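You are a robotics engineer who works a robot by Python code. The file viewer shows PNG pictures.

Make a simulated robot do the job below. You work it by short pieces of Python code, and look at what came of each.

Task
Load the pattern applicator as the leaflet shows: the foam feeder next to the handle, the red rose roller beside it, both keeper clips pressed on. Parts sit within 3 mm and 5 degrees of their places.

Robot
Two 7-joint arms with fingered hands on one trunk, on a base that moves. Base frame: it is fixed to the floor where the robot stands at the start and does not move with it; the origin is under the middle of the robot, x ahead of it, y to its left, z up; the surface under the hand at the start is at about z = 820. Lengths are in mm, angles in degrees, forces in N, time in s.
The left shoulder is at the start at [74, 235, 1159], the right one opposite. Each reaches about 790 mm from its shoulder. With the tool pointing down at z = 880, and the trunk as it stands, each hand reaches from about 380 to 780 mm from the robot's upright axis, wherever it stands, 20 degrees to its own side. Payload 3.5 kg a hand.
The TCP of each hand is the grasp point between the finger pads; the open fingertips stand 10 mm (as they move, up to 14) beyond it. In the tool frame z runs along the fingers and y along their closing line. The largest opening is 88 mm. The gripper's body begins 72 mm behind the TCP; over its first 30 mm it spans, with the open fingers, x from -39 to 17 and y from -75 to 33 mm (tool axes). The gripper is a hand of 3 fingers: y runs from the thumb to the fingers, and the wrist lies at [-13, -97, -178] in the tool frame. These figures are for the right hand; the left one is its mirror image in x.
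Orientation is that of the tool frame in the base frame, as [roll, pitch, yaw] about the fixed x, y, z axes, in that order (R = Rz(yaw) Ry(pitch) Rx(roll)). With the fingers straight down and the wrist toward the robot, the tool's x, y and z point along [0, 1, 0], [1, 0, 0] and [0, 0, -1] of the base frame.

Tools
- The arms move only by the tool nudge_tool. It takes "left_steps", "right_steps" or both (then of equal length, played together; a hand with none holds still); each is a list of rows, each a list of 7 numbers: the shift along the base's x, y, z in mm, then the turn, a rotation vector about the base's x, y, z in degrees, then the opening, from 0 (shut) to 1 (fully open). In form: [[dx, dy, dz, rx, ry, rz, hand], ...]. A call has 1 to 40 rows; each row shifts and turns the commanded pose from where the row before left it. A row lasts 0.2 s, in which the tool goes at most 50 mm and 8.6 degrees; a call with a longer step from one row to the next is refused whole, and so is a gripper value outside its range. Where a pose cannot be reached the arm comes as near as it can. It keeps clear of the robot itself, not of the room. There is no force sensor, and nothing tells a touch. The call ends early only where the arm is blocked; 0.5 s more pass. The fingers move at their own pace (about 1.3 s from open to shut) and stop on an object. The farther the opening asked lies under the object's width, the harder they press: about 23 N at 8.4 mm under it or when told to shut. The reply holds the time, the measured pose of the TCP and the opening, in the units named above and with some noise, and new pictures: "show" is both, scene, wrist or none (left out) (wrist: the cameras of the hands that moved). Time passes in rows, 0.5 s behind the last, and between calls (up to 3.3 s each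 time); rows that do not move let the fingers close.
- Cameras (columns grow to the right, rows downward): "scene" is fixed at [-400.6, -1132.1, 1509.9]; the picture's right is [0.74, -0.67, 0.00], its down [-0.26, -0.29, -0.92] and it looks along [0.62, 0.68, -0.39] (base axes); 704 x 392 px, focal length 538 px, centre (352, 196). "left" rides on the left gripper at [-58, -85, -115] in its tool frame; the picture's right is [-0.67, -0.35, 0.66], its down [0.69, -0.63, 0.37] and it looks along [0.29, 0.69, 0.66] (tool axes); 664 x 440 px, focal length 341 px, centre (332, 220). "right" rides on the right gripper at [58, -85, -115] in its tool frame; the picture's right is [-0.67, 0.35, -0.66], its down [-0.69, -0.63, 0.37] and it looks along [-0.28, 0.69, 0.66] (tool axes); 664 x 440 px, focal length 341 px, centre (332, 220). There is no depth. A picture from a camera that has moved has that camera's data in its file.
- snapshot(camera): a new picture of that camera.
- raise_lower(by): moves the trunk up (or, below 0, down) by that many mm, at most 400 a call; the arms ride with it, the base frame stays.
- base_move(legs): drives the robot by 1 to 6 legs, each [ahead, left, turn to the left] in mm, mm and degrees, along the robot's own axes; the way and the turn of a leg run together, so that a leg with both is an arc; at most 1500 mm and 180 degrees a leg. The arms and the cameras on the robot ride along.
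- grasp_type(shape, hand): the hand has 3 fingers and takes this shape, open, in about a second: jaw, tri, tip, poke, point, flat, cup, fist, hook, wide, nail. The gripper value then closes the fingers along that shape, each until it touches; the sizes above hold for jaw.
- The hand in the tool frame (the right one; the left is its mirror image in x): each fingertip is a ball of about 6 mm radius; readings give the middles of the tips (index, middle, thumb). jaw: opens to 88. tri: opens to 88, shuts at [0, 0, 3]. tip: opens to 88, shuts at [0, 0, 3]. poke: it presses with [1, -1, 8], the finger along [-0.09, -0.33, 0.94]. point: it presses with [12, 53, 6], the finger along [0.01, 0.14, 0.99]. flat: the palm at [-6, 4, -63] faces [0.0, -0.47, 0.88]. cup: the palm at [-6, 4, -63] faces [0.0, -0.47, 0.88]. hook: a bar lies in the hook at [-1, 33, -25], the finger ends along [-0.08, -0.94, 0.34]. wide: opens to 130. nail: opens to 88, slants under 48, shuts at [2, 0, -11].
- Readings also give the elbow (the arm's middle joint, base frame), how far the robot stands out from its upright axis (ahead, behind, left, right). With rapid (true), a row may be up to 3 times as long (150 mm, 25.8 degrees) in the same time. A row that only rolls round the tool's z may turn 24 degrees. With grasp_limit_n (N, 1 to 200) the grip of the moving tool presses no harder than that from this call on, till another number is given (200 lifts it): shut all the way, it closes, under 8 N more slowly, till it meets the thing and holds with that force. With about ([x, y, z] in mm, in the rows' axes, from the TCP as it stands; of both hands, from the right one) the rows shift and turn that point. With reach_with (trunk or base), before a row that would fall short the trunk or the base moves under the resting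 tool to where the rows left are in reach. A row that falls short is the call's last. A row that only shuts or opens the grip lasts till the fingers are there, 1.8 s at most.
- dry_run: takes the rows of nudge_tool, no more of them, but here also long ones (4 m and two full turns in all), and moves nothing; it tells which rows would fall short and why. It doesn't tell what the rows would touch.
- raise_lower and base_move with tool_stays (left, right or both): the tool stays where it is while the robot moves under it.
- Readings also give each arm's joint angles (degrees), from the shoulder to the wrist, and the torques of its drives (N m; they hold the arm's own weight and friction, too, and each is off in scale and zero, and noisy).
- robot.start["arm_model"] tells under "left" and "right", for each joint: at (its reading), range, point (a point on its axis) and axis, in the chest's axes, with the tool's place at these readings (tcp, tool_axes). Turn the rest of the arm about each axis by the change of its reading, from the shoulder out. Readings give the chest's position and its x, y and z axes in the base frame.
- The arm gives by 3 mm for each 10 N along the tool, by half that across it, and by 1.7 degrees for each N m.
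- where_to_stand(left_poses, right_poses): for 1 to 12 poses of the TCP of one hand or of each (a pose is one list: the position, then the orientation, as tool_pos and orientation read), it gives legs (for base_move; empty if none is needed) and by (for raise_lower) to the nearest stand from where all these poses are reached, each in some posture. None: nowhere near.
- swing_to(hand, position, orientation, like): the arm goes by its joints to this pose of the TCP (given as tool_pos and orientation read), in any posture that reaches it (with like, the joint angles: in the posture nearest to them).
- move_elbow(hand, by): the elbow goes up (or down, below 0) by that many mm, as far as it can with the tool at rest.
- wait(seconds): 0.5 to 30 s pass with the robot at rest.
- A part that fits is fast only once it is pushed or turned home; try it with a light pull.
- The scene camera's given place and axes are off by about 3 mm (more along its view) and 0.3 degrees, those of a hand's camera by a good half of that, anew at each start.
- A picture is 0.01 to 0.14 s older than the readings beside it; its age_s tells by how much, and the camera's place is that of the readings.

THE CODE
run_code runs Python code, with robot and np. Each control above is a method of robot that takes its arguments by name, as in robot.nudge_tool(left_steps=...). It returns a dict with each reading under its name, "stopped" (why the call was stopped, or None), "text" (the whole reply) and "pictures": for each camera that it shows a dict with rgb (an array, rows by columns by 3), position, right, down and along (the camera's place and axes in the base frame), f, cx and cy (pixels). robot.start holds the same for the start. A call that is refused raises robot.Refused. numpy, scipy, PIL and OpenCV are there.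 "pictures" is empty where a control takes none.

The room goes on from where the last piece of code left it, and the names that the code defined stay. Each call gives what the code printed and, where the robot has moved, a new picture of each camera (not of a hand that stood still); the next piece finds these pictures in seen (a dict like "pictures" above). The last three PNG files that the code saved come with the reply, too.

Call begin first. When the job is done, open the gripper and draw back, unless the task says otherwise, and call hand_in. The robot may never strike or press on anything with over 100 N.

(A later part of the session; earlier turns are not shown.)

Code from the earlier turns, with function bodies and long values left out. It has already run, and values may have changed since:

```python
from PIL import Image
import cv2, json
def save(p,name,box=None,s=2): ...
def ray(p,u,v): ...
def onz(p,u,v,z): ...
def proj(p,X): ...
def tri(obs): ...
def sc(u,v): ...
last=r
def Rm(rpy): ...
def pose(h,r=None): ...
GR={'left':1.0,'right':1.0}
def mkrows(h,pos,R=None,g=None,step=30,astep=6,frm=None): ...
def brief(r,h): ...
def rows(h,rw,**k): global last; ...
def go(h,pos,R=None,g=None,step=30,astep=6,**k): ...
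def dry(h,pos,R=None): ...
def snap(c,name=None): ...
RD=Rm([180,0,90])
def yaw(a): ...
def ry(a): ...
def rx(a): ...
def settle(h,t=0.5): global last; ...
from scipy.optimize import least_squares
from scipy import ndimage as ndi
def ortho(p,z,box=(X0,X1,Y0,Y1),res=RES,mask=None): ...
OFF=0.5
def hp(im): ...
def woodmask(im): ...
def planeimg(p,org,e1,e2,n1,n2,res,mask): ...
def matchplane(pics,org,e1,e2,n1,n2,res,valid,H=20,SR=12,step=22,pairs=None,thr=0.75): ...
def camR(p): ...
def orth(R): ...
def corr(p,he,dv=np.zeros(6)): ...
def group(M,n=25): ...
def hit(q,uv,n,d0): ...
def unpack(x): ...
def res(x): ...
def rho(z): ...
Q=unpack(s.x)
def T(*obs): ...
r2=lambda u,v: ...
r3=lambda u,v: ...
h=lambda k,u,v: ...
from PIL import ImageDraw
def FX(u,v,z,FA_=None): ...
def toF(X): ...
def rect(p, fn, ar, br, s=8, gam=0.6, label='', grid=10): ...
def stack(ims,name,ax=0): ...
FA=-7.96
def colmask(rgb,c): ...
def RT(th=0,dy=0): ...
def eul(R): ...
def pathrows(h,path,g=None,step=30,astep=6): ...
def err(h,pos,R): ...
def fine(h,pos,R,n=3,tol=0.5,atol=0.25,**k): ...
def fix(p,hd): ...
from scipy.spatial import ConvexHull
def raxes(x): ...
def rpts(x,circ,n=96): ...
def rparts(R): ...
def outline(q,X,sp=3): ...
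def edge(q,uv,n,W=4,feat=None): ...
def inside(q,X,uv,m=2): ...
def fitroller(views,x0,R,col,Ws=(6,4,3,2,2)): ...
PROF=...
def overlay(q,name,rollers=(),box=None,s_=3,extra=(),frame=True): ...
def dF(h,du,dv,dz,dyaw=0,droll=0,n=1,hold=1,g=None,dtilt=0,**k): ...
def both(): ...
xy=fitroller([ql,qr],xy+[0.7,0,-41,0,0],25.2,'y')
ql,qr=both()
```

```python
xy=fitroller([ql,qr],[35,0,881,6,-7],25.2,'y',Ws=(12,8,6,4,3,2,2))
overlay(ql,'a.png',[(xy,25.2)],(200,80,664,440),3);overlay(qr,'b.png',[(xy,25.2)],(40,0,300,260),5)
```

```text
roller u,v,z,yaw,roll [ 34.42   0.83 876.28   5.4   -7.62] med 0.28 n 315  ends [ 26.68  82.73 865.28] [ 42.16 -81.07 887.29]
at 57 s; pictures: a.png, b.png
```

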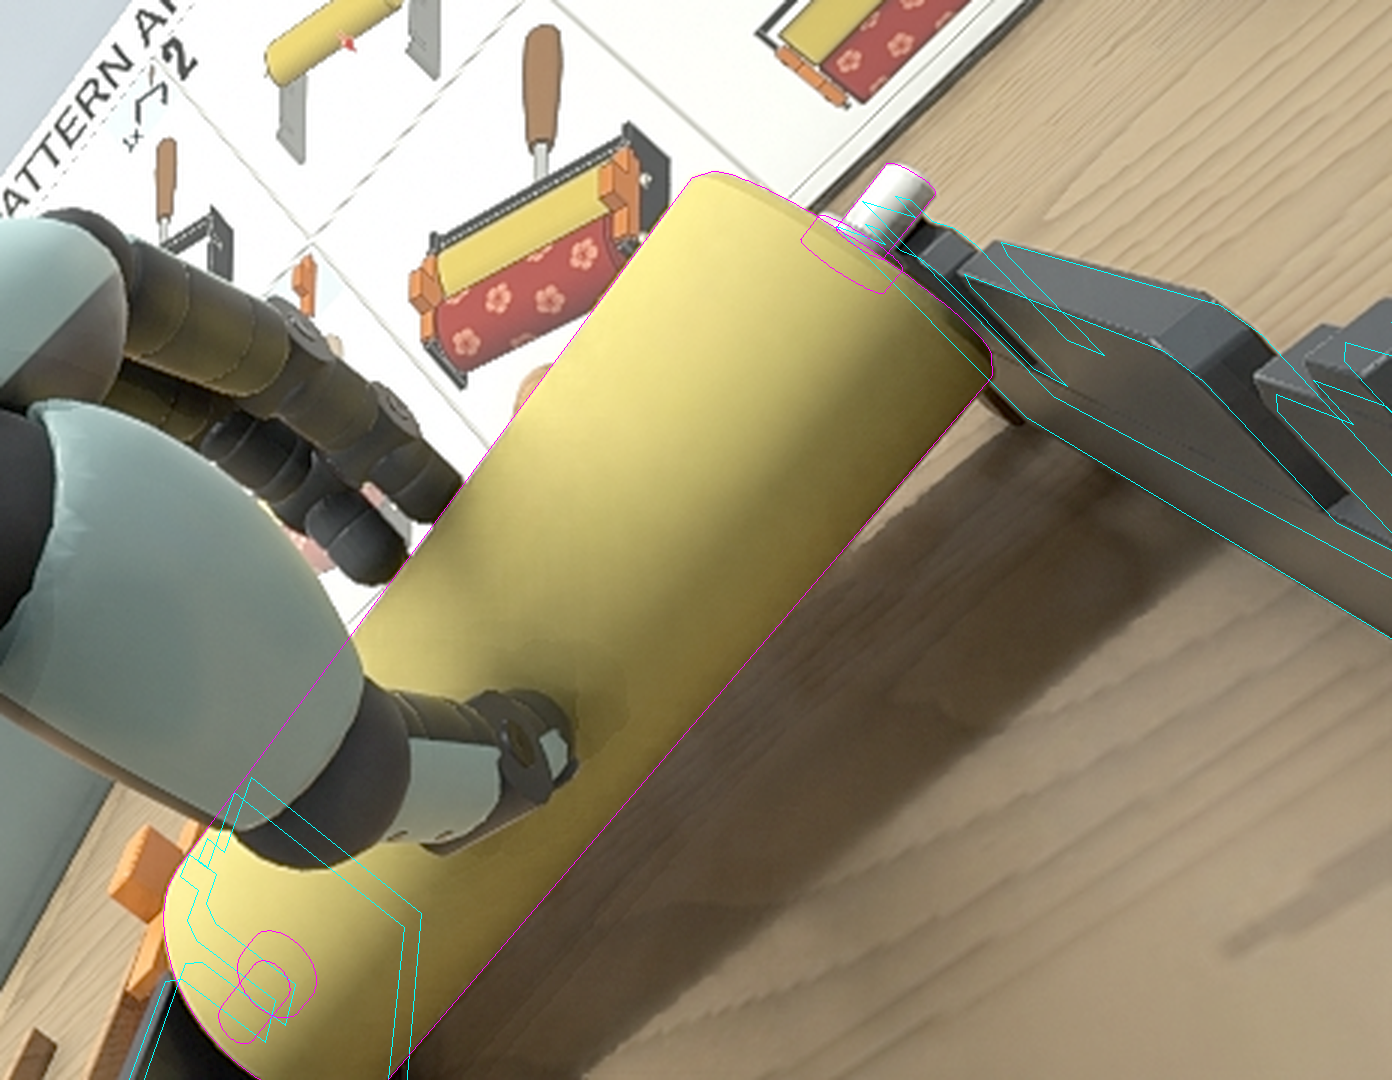

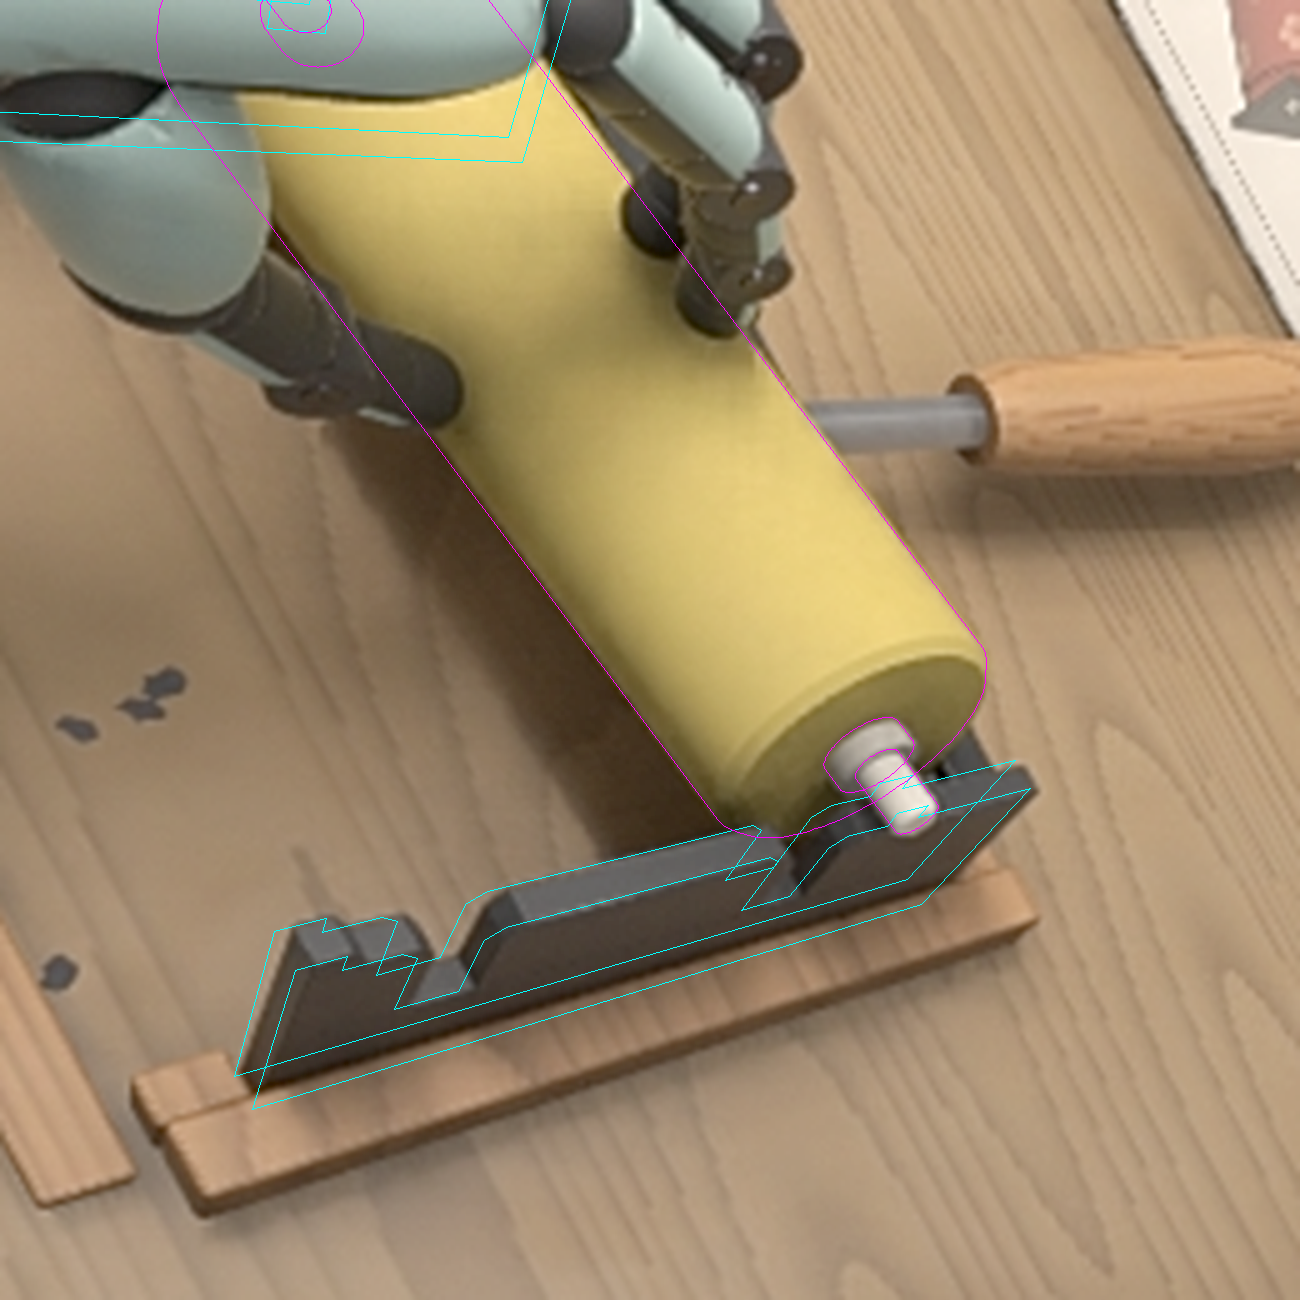

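```python
rows('left',[[-1,0.15,1.3,0,0,0,g] for g in (0.42,0.48,0.54,0.6)]+[[0,0,0,0,0,0,0.66]]*2)
ql,qr=both()
xy=fitroller([ql,qr],xy,25.2,'y',Ws=(12,8,6,4,3,2,2))
overlay(ql,'a.png',[(xy,25.2)],(200,80,664,440),3);overlay(qr,'b.png',[(xy,25.2)],(40,0,300,260),5)
```

```text
left pos [398.1, -186.7, 899.1] ori [145.0, 0.0, 81.8] gap 55.6 stopped None
roller u,v,z,yaw,roll [ 32.64   1.15 874.91   3.89  -7.52] med 0.33 n 316  ends [ 27.05  83.25 864.05] [ 38.22 -80.94 885.78]
at 59 s; pictures: scene, left, a.png, b.png
```

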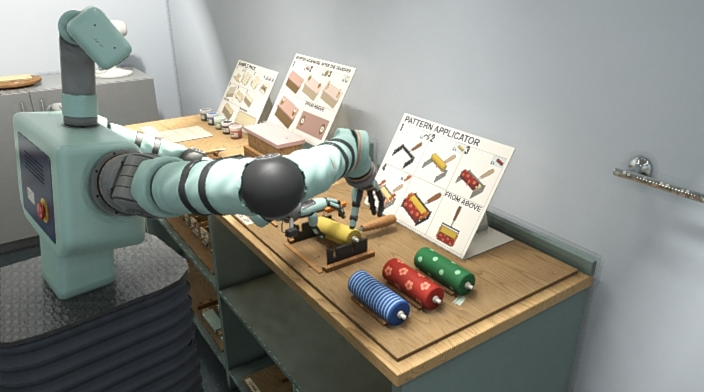

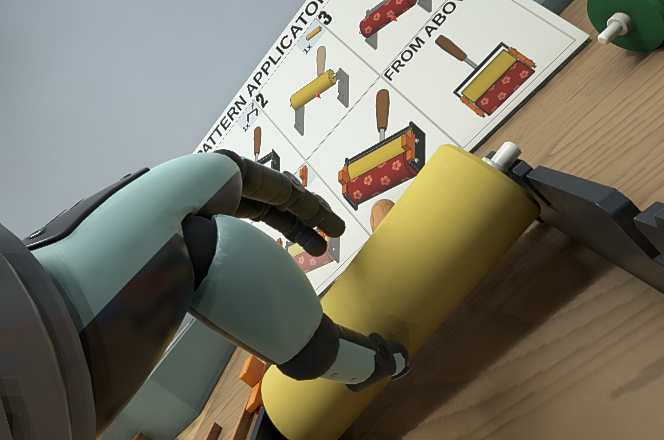

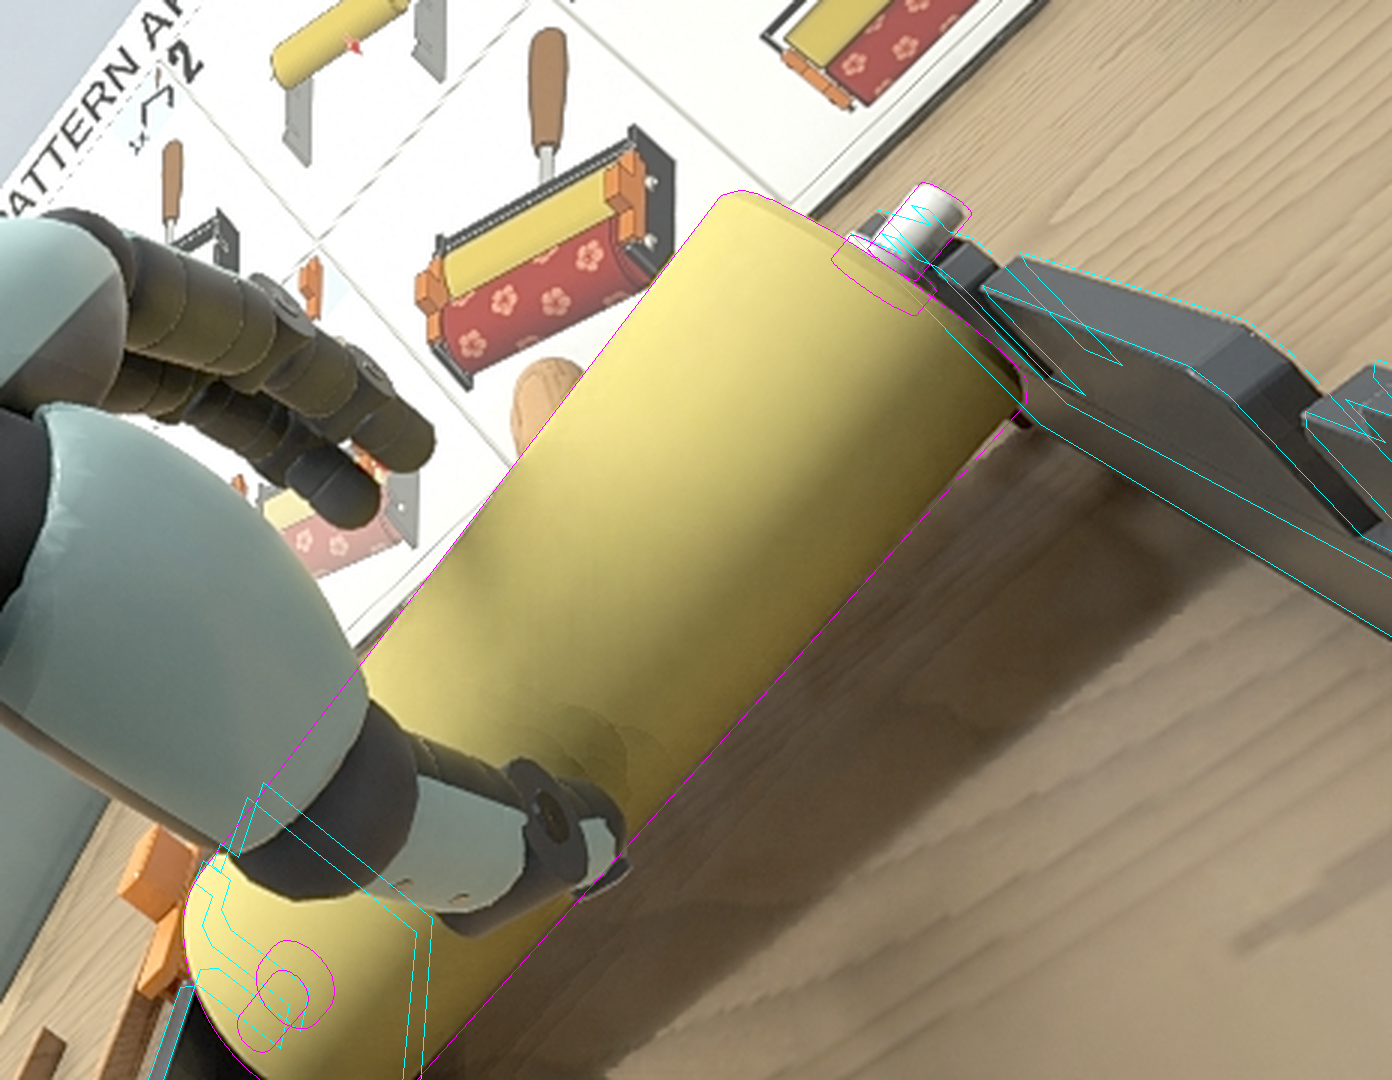

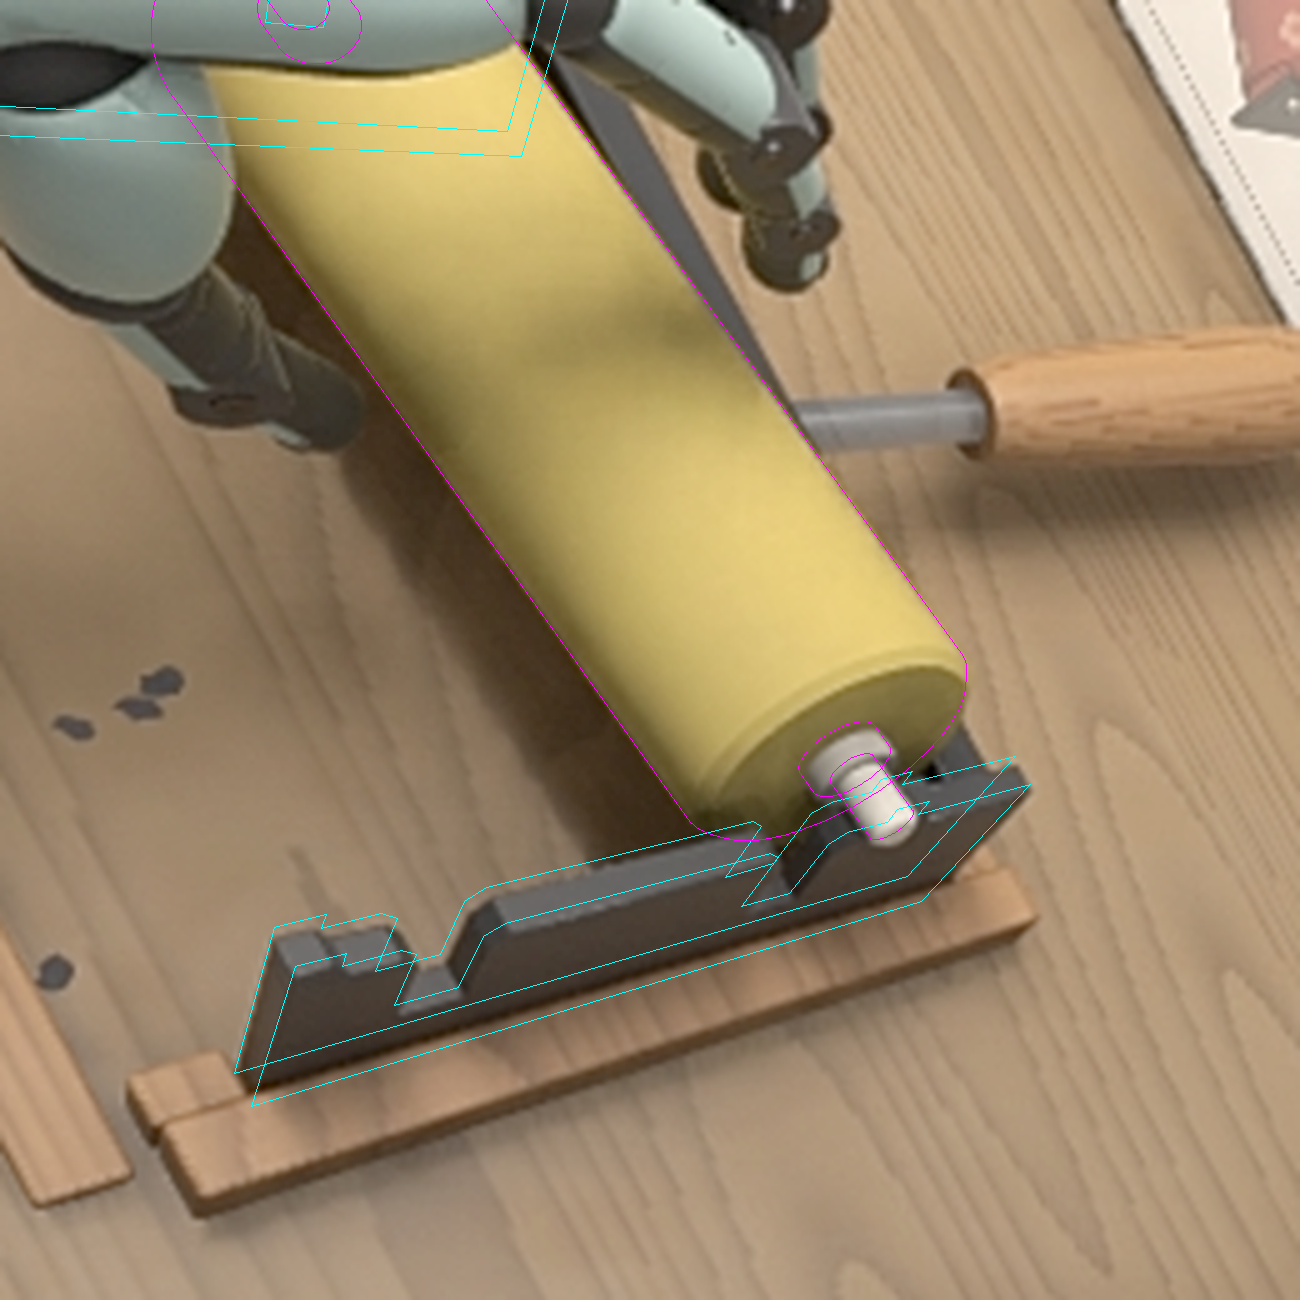

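```python
rows('left',[[0,0,0,0,0,0,0.8]])
tz=yaw(FA).apply([np.sin(np.radians(35)),0,-np.cos(np.radians(35))])
c=FX(35.6,-42,880.6)
go('left',c-tz*20,RT(35),step=10)
go('left',c+tz*2,RT(35),step=6);print(toF(pose('left')[0]),toF(c+tz*2))
ql,qr=both()
xy=fitroller([ql,qr],xy,25.2,'y',Ws=(6,4,3,2,2))
save(qr,'b.png',(0,0,332,260),4)
```

```text
left pos [398.1, -186.7, 899.1] ori [145.0, 0.0, 81.8] gap 68.6 stopped None
left pos [393.0, -230.1, 897.6] ori [145.0, -0.1, 81.9] gap 69.3 stopped None
left pos [407.2, -230.9, 877.7] ori [145.1, -0.2, 82.6] gap 69.3 stopped None
[ 37.92 -42.31 877.7 ] [ 36.75 -42.   878.96]
roller u,v,z,yaw,roll [ 32.46   2.51 874.92   3.98  -7.58] med 0.3 n 254  ends [ 26.76  84.58 863.97] [ 38.17 -79.57 885.88]
at 63 s; pictures: scene, left, b.png
```

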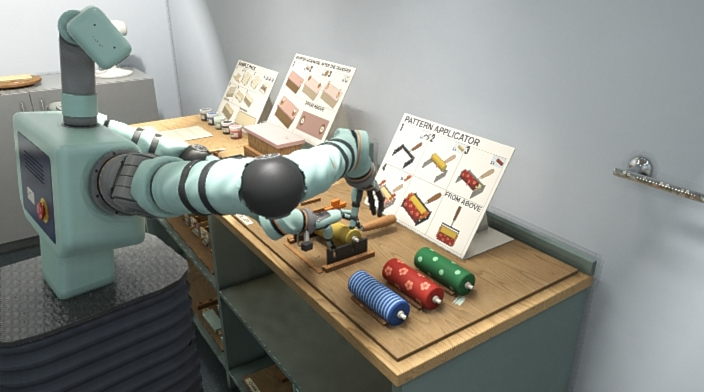

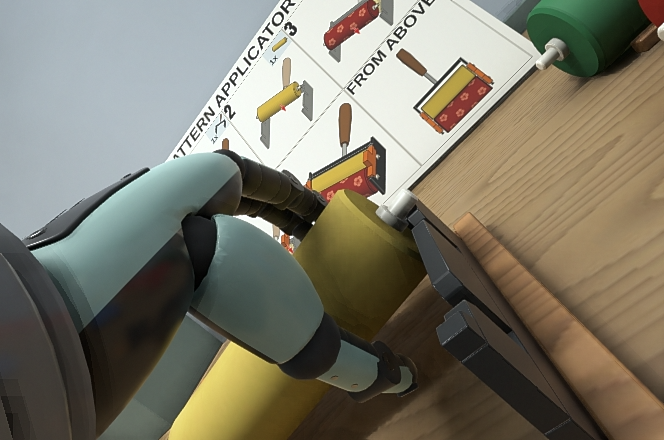

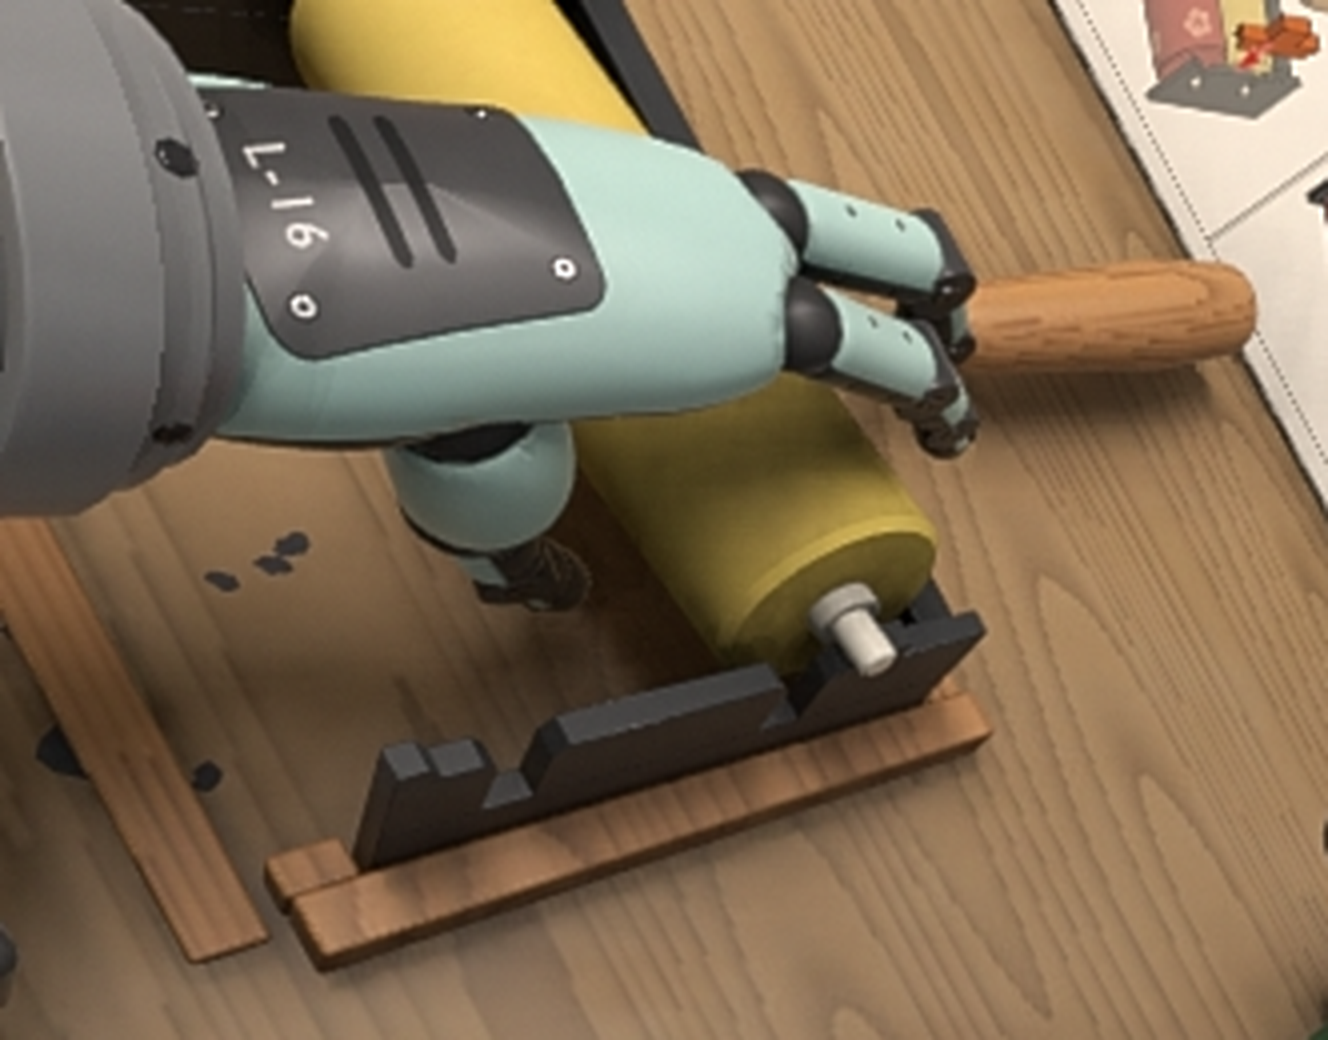

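```python
dF('left',-1,0,0.7,hold=0)
rows('left',[[0,0,0,0,0,0,0.52],[0,0,0,0,0,0,0.52]],grasp_limit_n=6);print(last['left_fingertips'])
dF('left',-8,0,0.5,n=4,dyaw=-2)
ql,qr=both()
xy=fitroller([ql,qr],xy+[-5,0,0,-3.5,0],25.2,'y',Ws=(12,8,6,4,3,2,2))
overlay(qr,'b.png',[(xy,25.2)],(40,0,300,260),5)
```

```text
left pos [406.3, -230.6, 880.1] ori [145.1, -0.2, 82.6] gap 69.3 stopped None
  F: [ 36.98 -42.14 880.1 ]
left pos [406.3, -230.6, 880.0] ori [145.1, -0.2, 82.6] gap 47.2 stopped None
[[-4.8, 30.0, 3.4], [9.1, 29.9, 2.9], [-0.3, -29.1, 3.4]]
left pos [397.0, -229.8, 880.1] ori [144.8, 0.1, 80.1] gap 46.5 stopped None
  F: [ 27.66 -42.64 880.1 ]
roller u,v,z,yaw,roll [ 26.62  -0.05 874.66  -0.42  -7.81] med 0.28 n 274  ends [ 27.22  82.18 863.38] [ 26.01 -82.28 885.94]
at 67 s; pictures: scene, left, b.png
```

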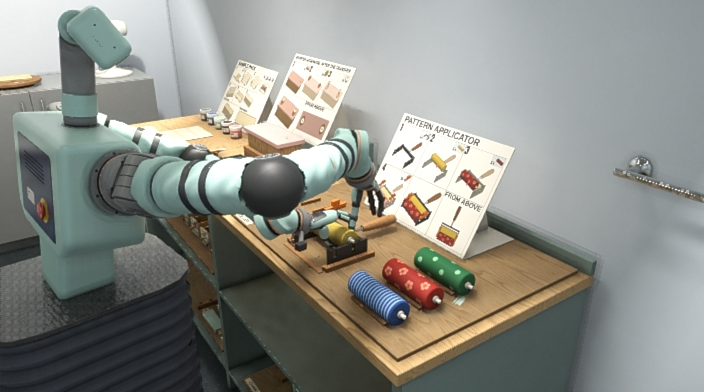

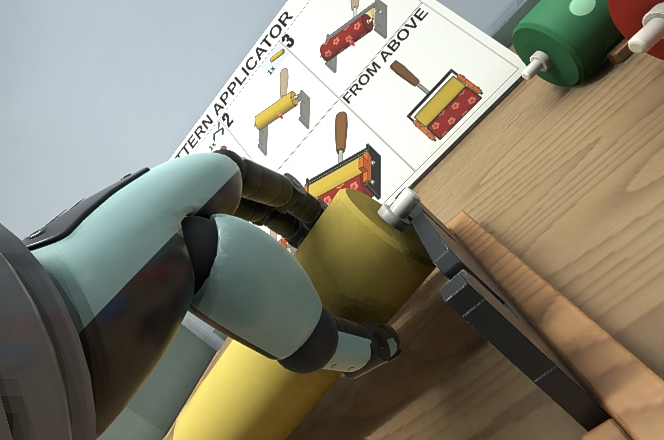

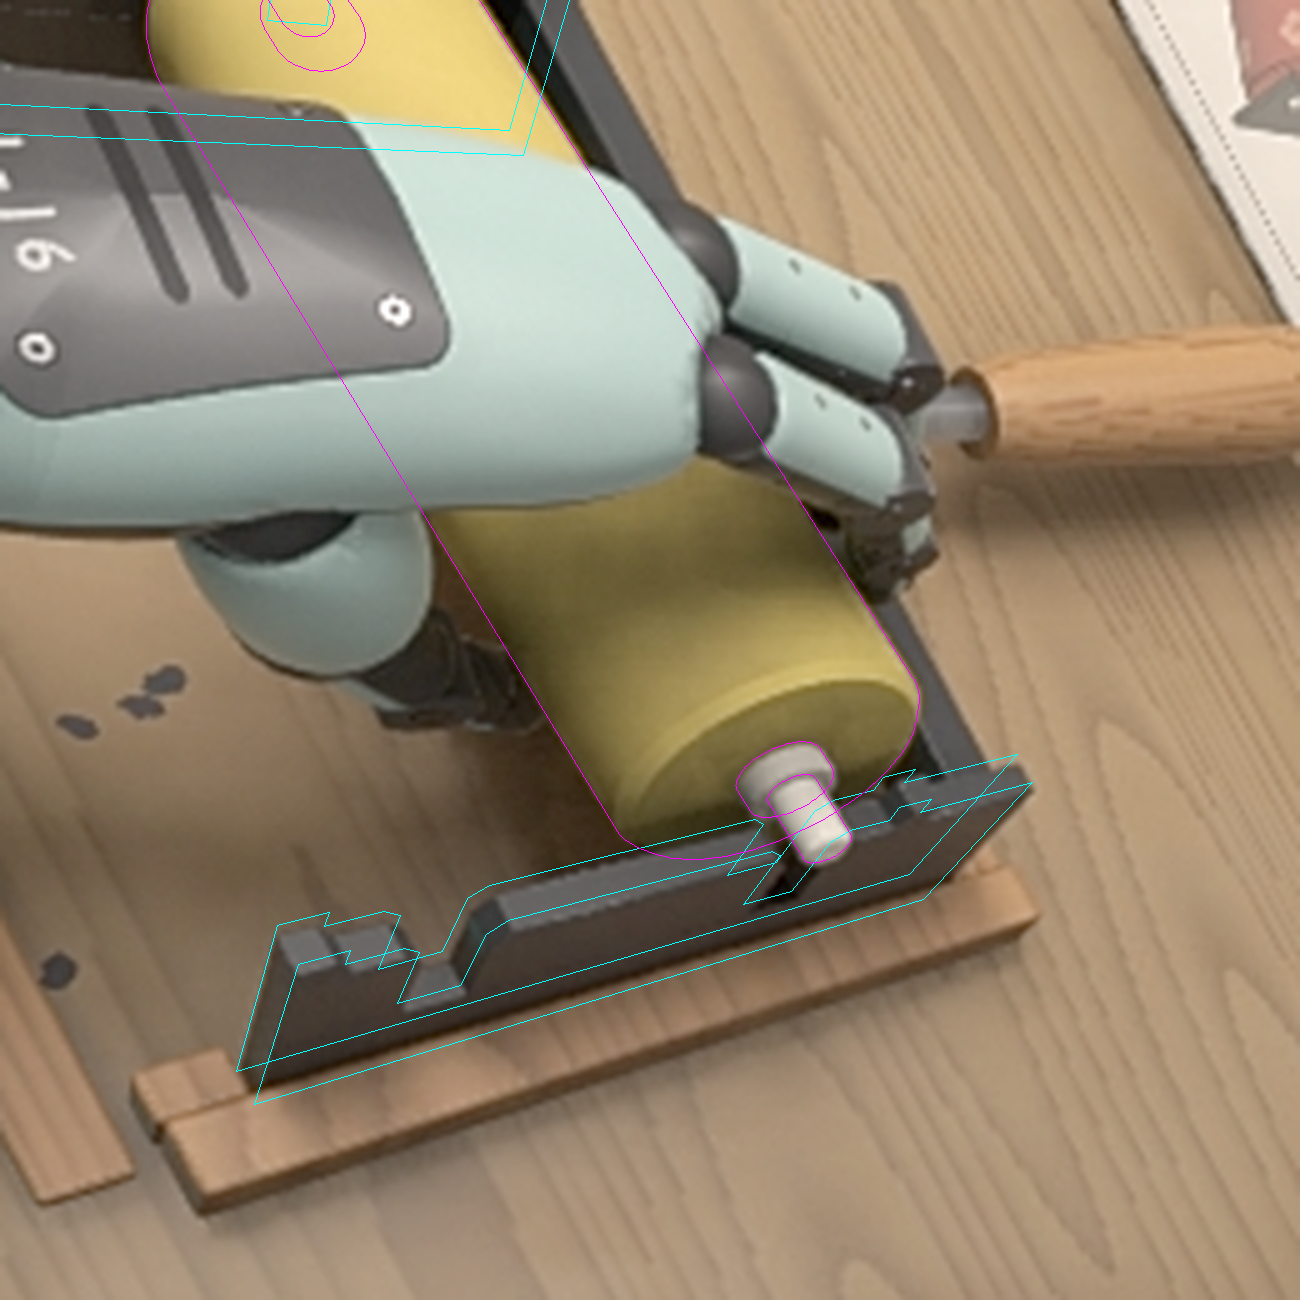

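```python
dF('left',0.4,0,-6,n=4,droll=2.7)
ql,qr=both()
xy=fitroller([ql,qr],xy+[0,0,-4,0,2.7],25.2,'y',Ws=(8,6,4,3,2,2))
overlay(qr,'b.png',[(xy,25.2)],(40,0,300,260),5)
```

```text
left pos [398.4, -227.7, 872.7] ori [145.4, -2.4, 80.1] gap 46.5 stopped None
  F: [ 28.76 -40.36 872.7 ]
roller u,v,z,yaw,roll [ 26.05   1.91 871.95  -0.08  -5.19] med 0.2 n 246  ends [ 26.17  84.57 864.44] [ 25.93 -80.75 879.45]
at 68 s; pictures: scene, left, b.png
```

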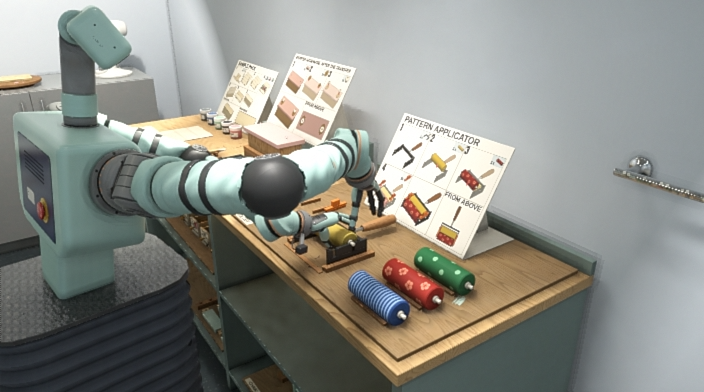

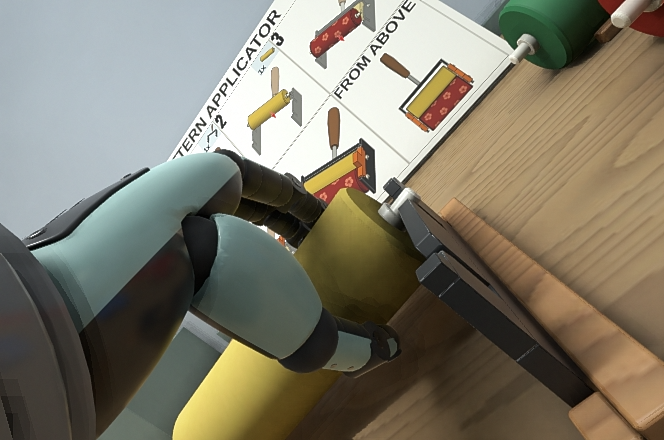

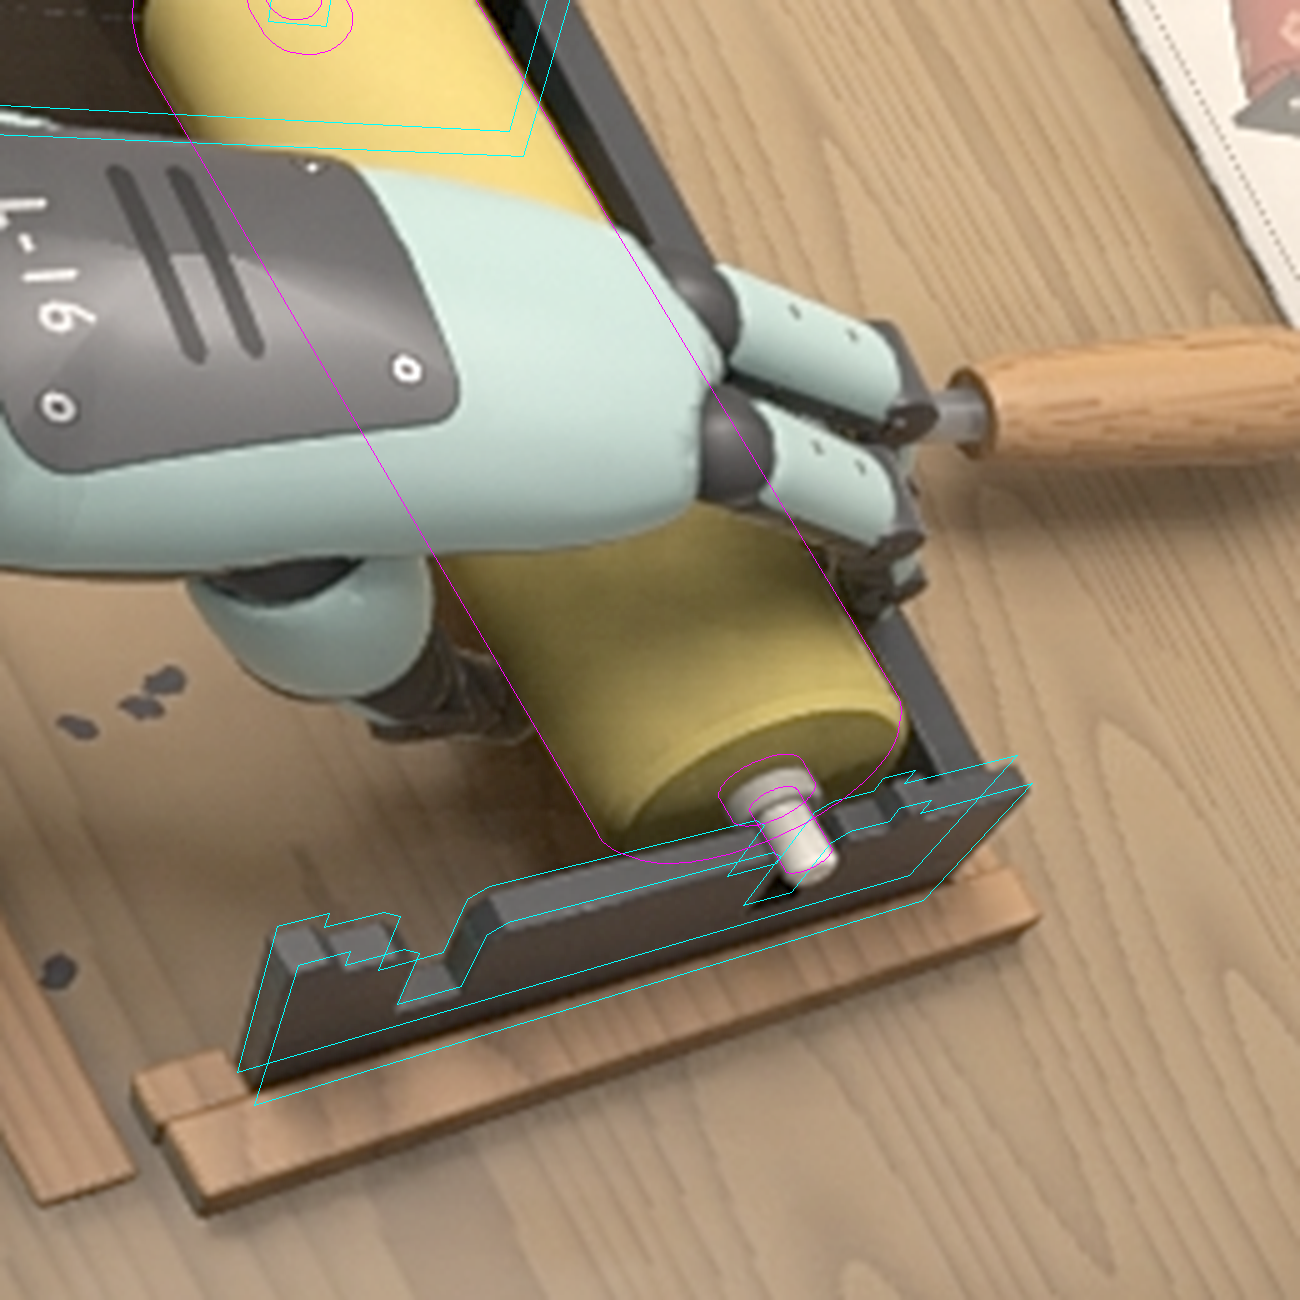

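```python
dF('left',0,-0.5,-5,n=3,droll=2.0)
rows('left',[[0,0,0,0,0,0,g] for g in (0.57,0.62,0.67,0.67)])
ql,qr=both()
xy=fitroller([qr],[26.9,0,864,0,0],25.2,'y',Ws=(8,6,4,3,2,2))
overlay(qr,'b.png',[([26.9,0,864,0,0],25.2)],(40,0,300,260),5)
```

```text
left pos [398.3, -230.4, 869.0] ori [145.3, -4.7, 80.0] gap 46.5 stopped None
  F: [ 29.03 -43.05 869.  ]
left pos [398.2, -230.4, 869.1] ori [145.3, -4.7, 80.1] gap 59.2 stopped None
roller u,v,z,yaw,roll [ 10.89  -6.85 889.13  12.66  19.63] med 0.14 n 104  ends [ -6.24  69.42 917.02] [ 28.02 -83.12 861.24]
at 71 s; pictures: scene, left, b.png
```

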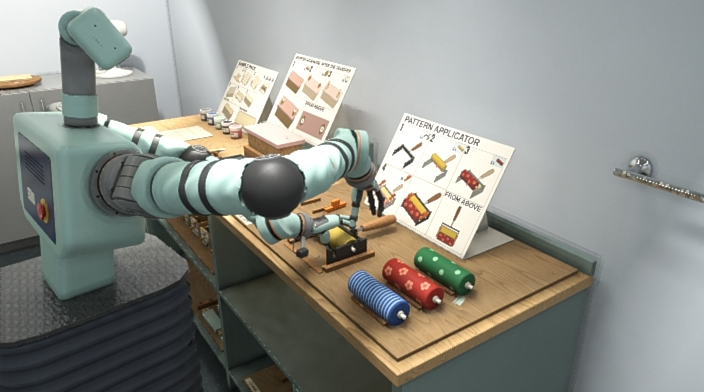

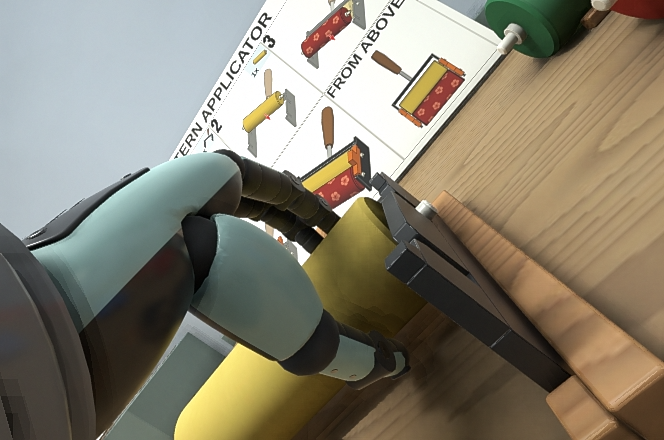

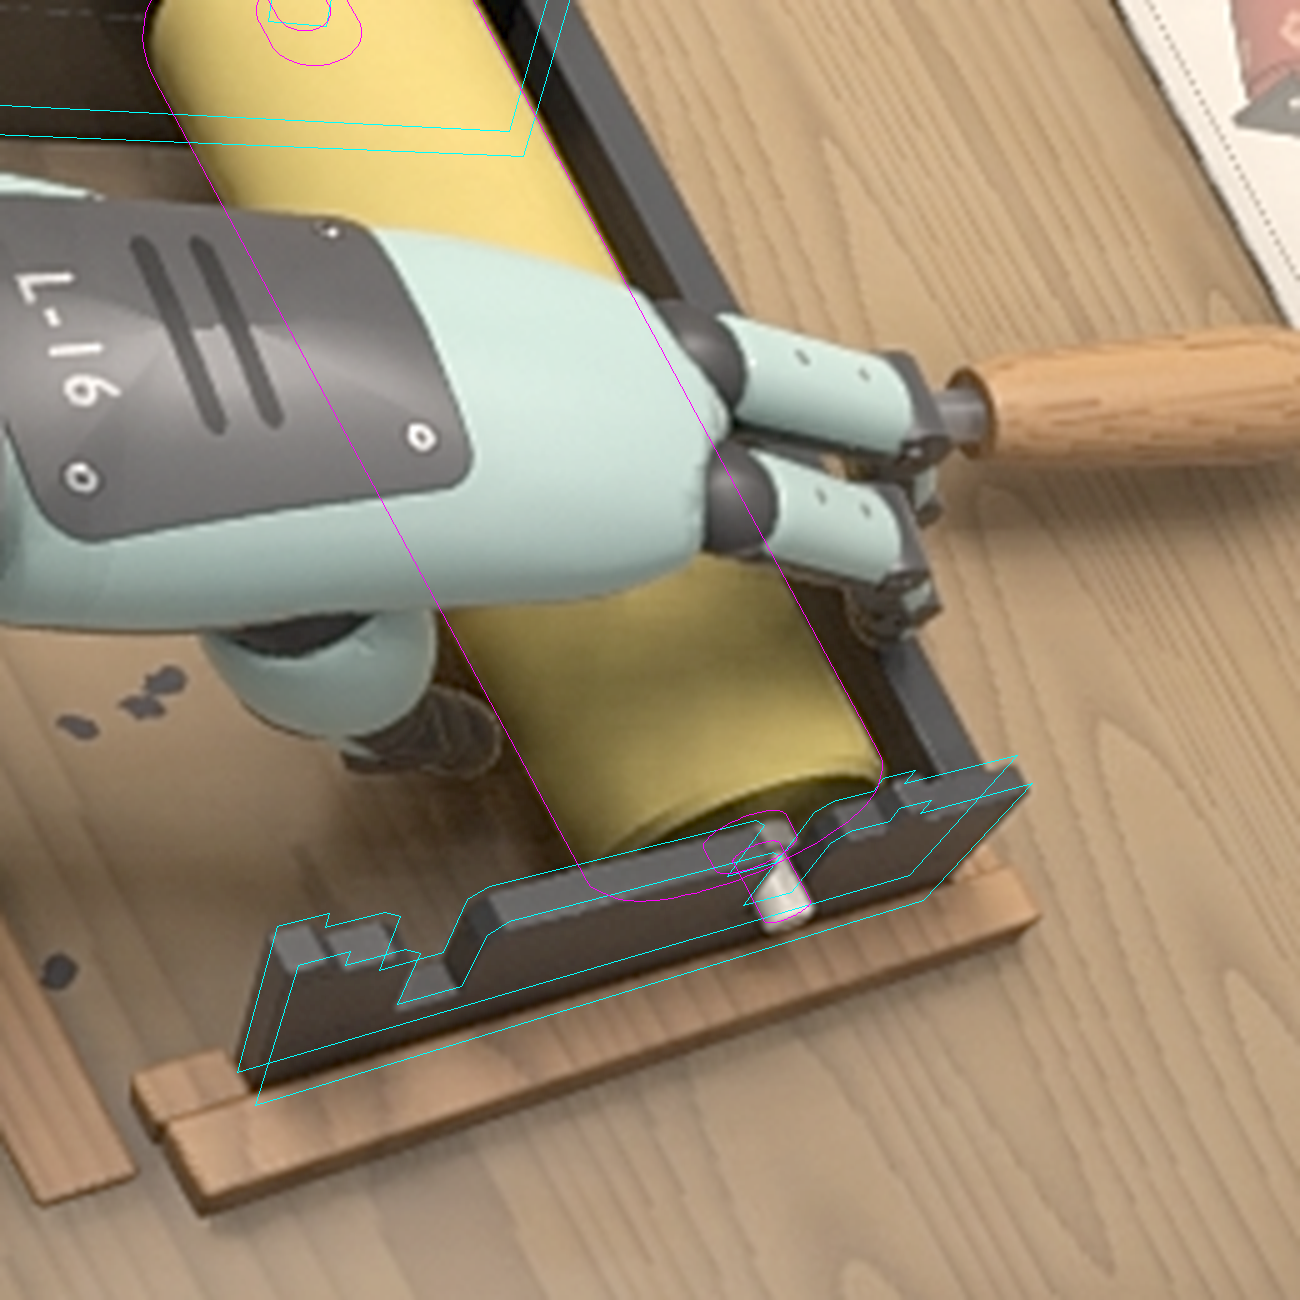

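```python
rows('left',[[0,0,0,0,0,0,0.78]])
d=-tz*10
rows('left',[[d[0],d[1],d[2],0,0,0,0.78]]*4+[[0,0,20,0,0,0,0.78]]*2)
go('left',[330,-20,1000],ry(5)*yaw(-10)*RD,g=1.0);settle('left')
ql,qr=both()
xy=fitroller([ql,qr],[26.9,0,864,0,0],25.2,'y',Ws=(4,3,2,2))
overlay(ql,'a.png',[([26.9,0,864,0,0],25.2)],(340,60,664,340),4)
overlay(qr,'b.png',[([26.9,0,864,0,0],25.2)],(40,0,300,260),5)
```

```text
left pos [398.2, -230.4, 869.1] ori [145.3, -4.7, 80.1] gap 69.0 stopped None
left pos [375.3, -227.3, 938.6] ori [145.3, -4.7, 80.1] gap 69.1 stopped None
left pos [329.8, -18.3, 1001.5] ori [-175.2, 0.7, 80.1] gap 82.8 stopped None
left pos [329.2, -18.6, 1003.0] ori [-175.2, 0.5, 80.1] gap 82.8 stopped None
roller u,v,z,yaw,roll [ 27.93  -0.48 864.05  -0.14   0.2 ] med 0.24 n 372  ends [ 28.12  82.52 864.35] [ 27.73 -83.48 863.76]
at 76 s; pictures: scene, left, a.png, b.png
```

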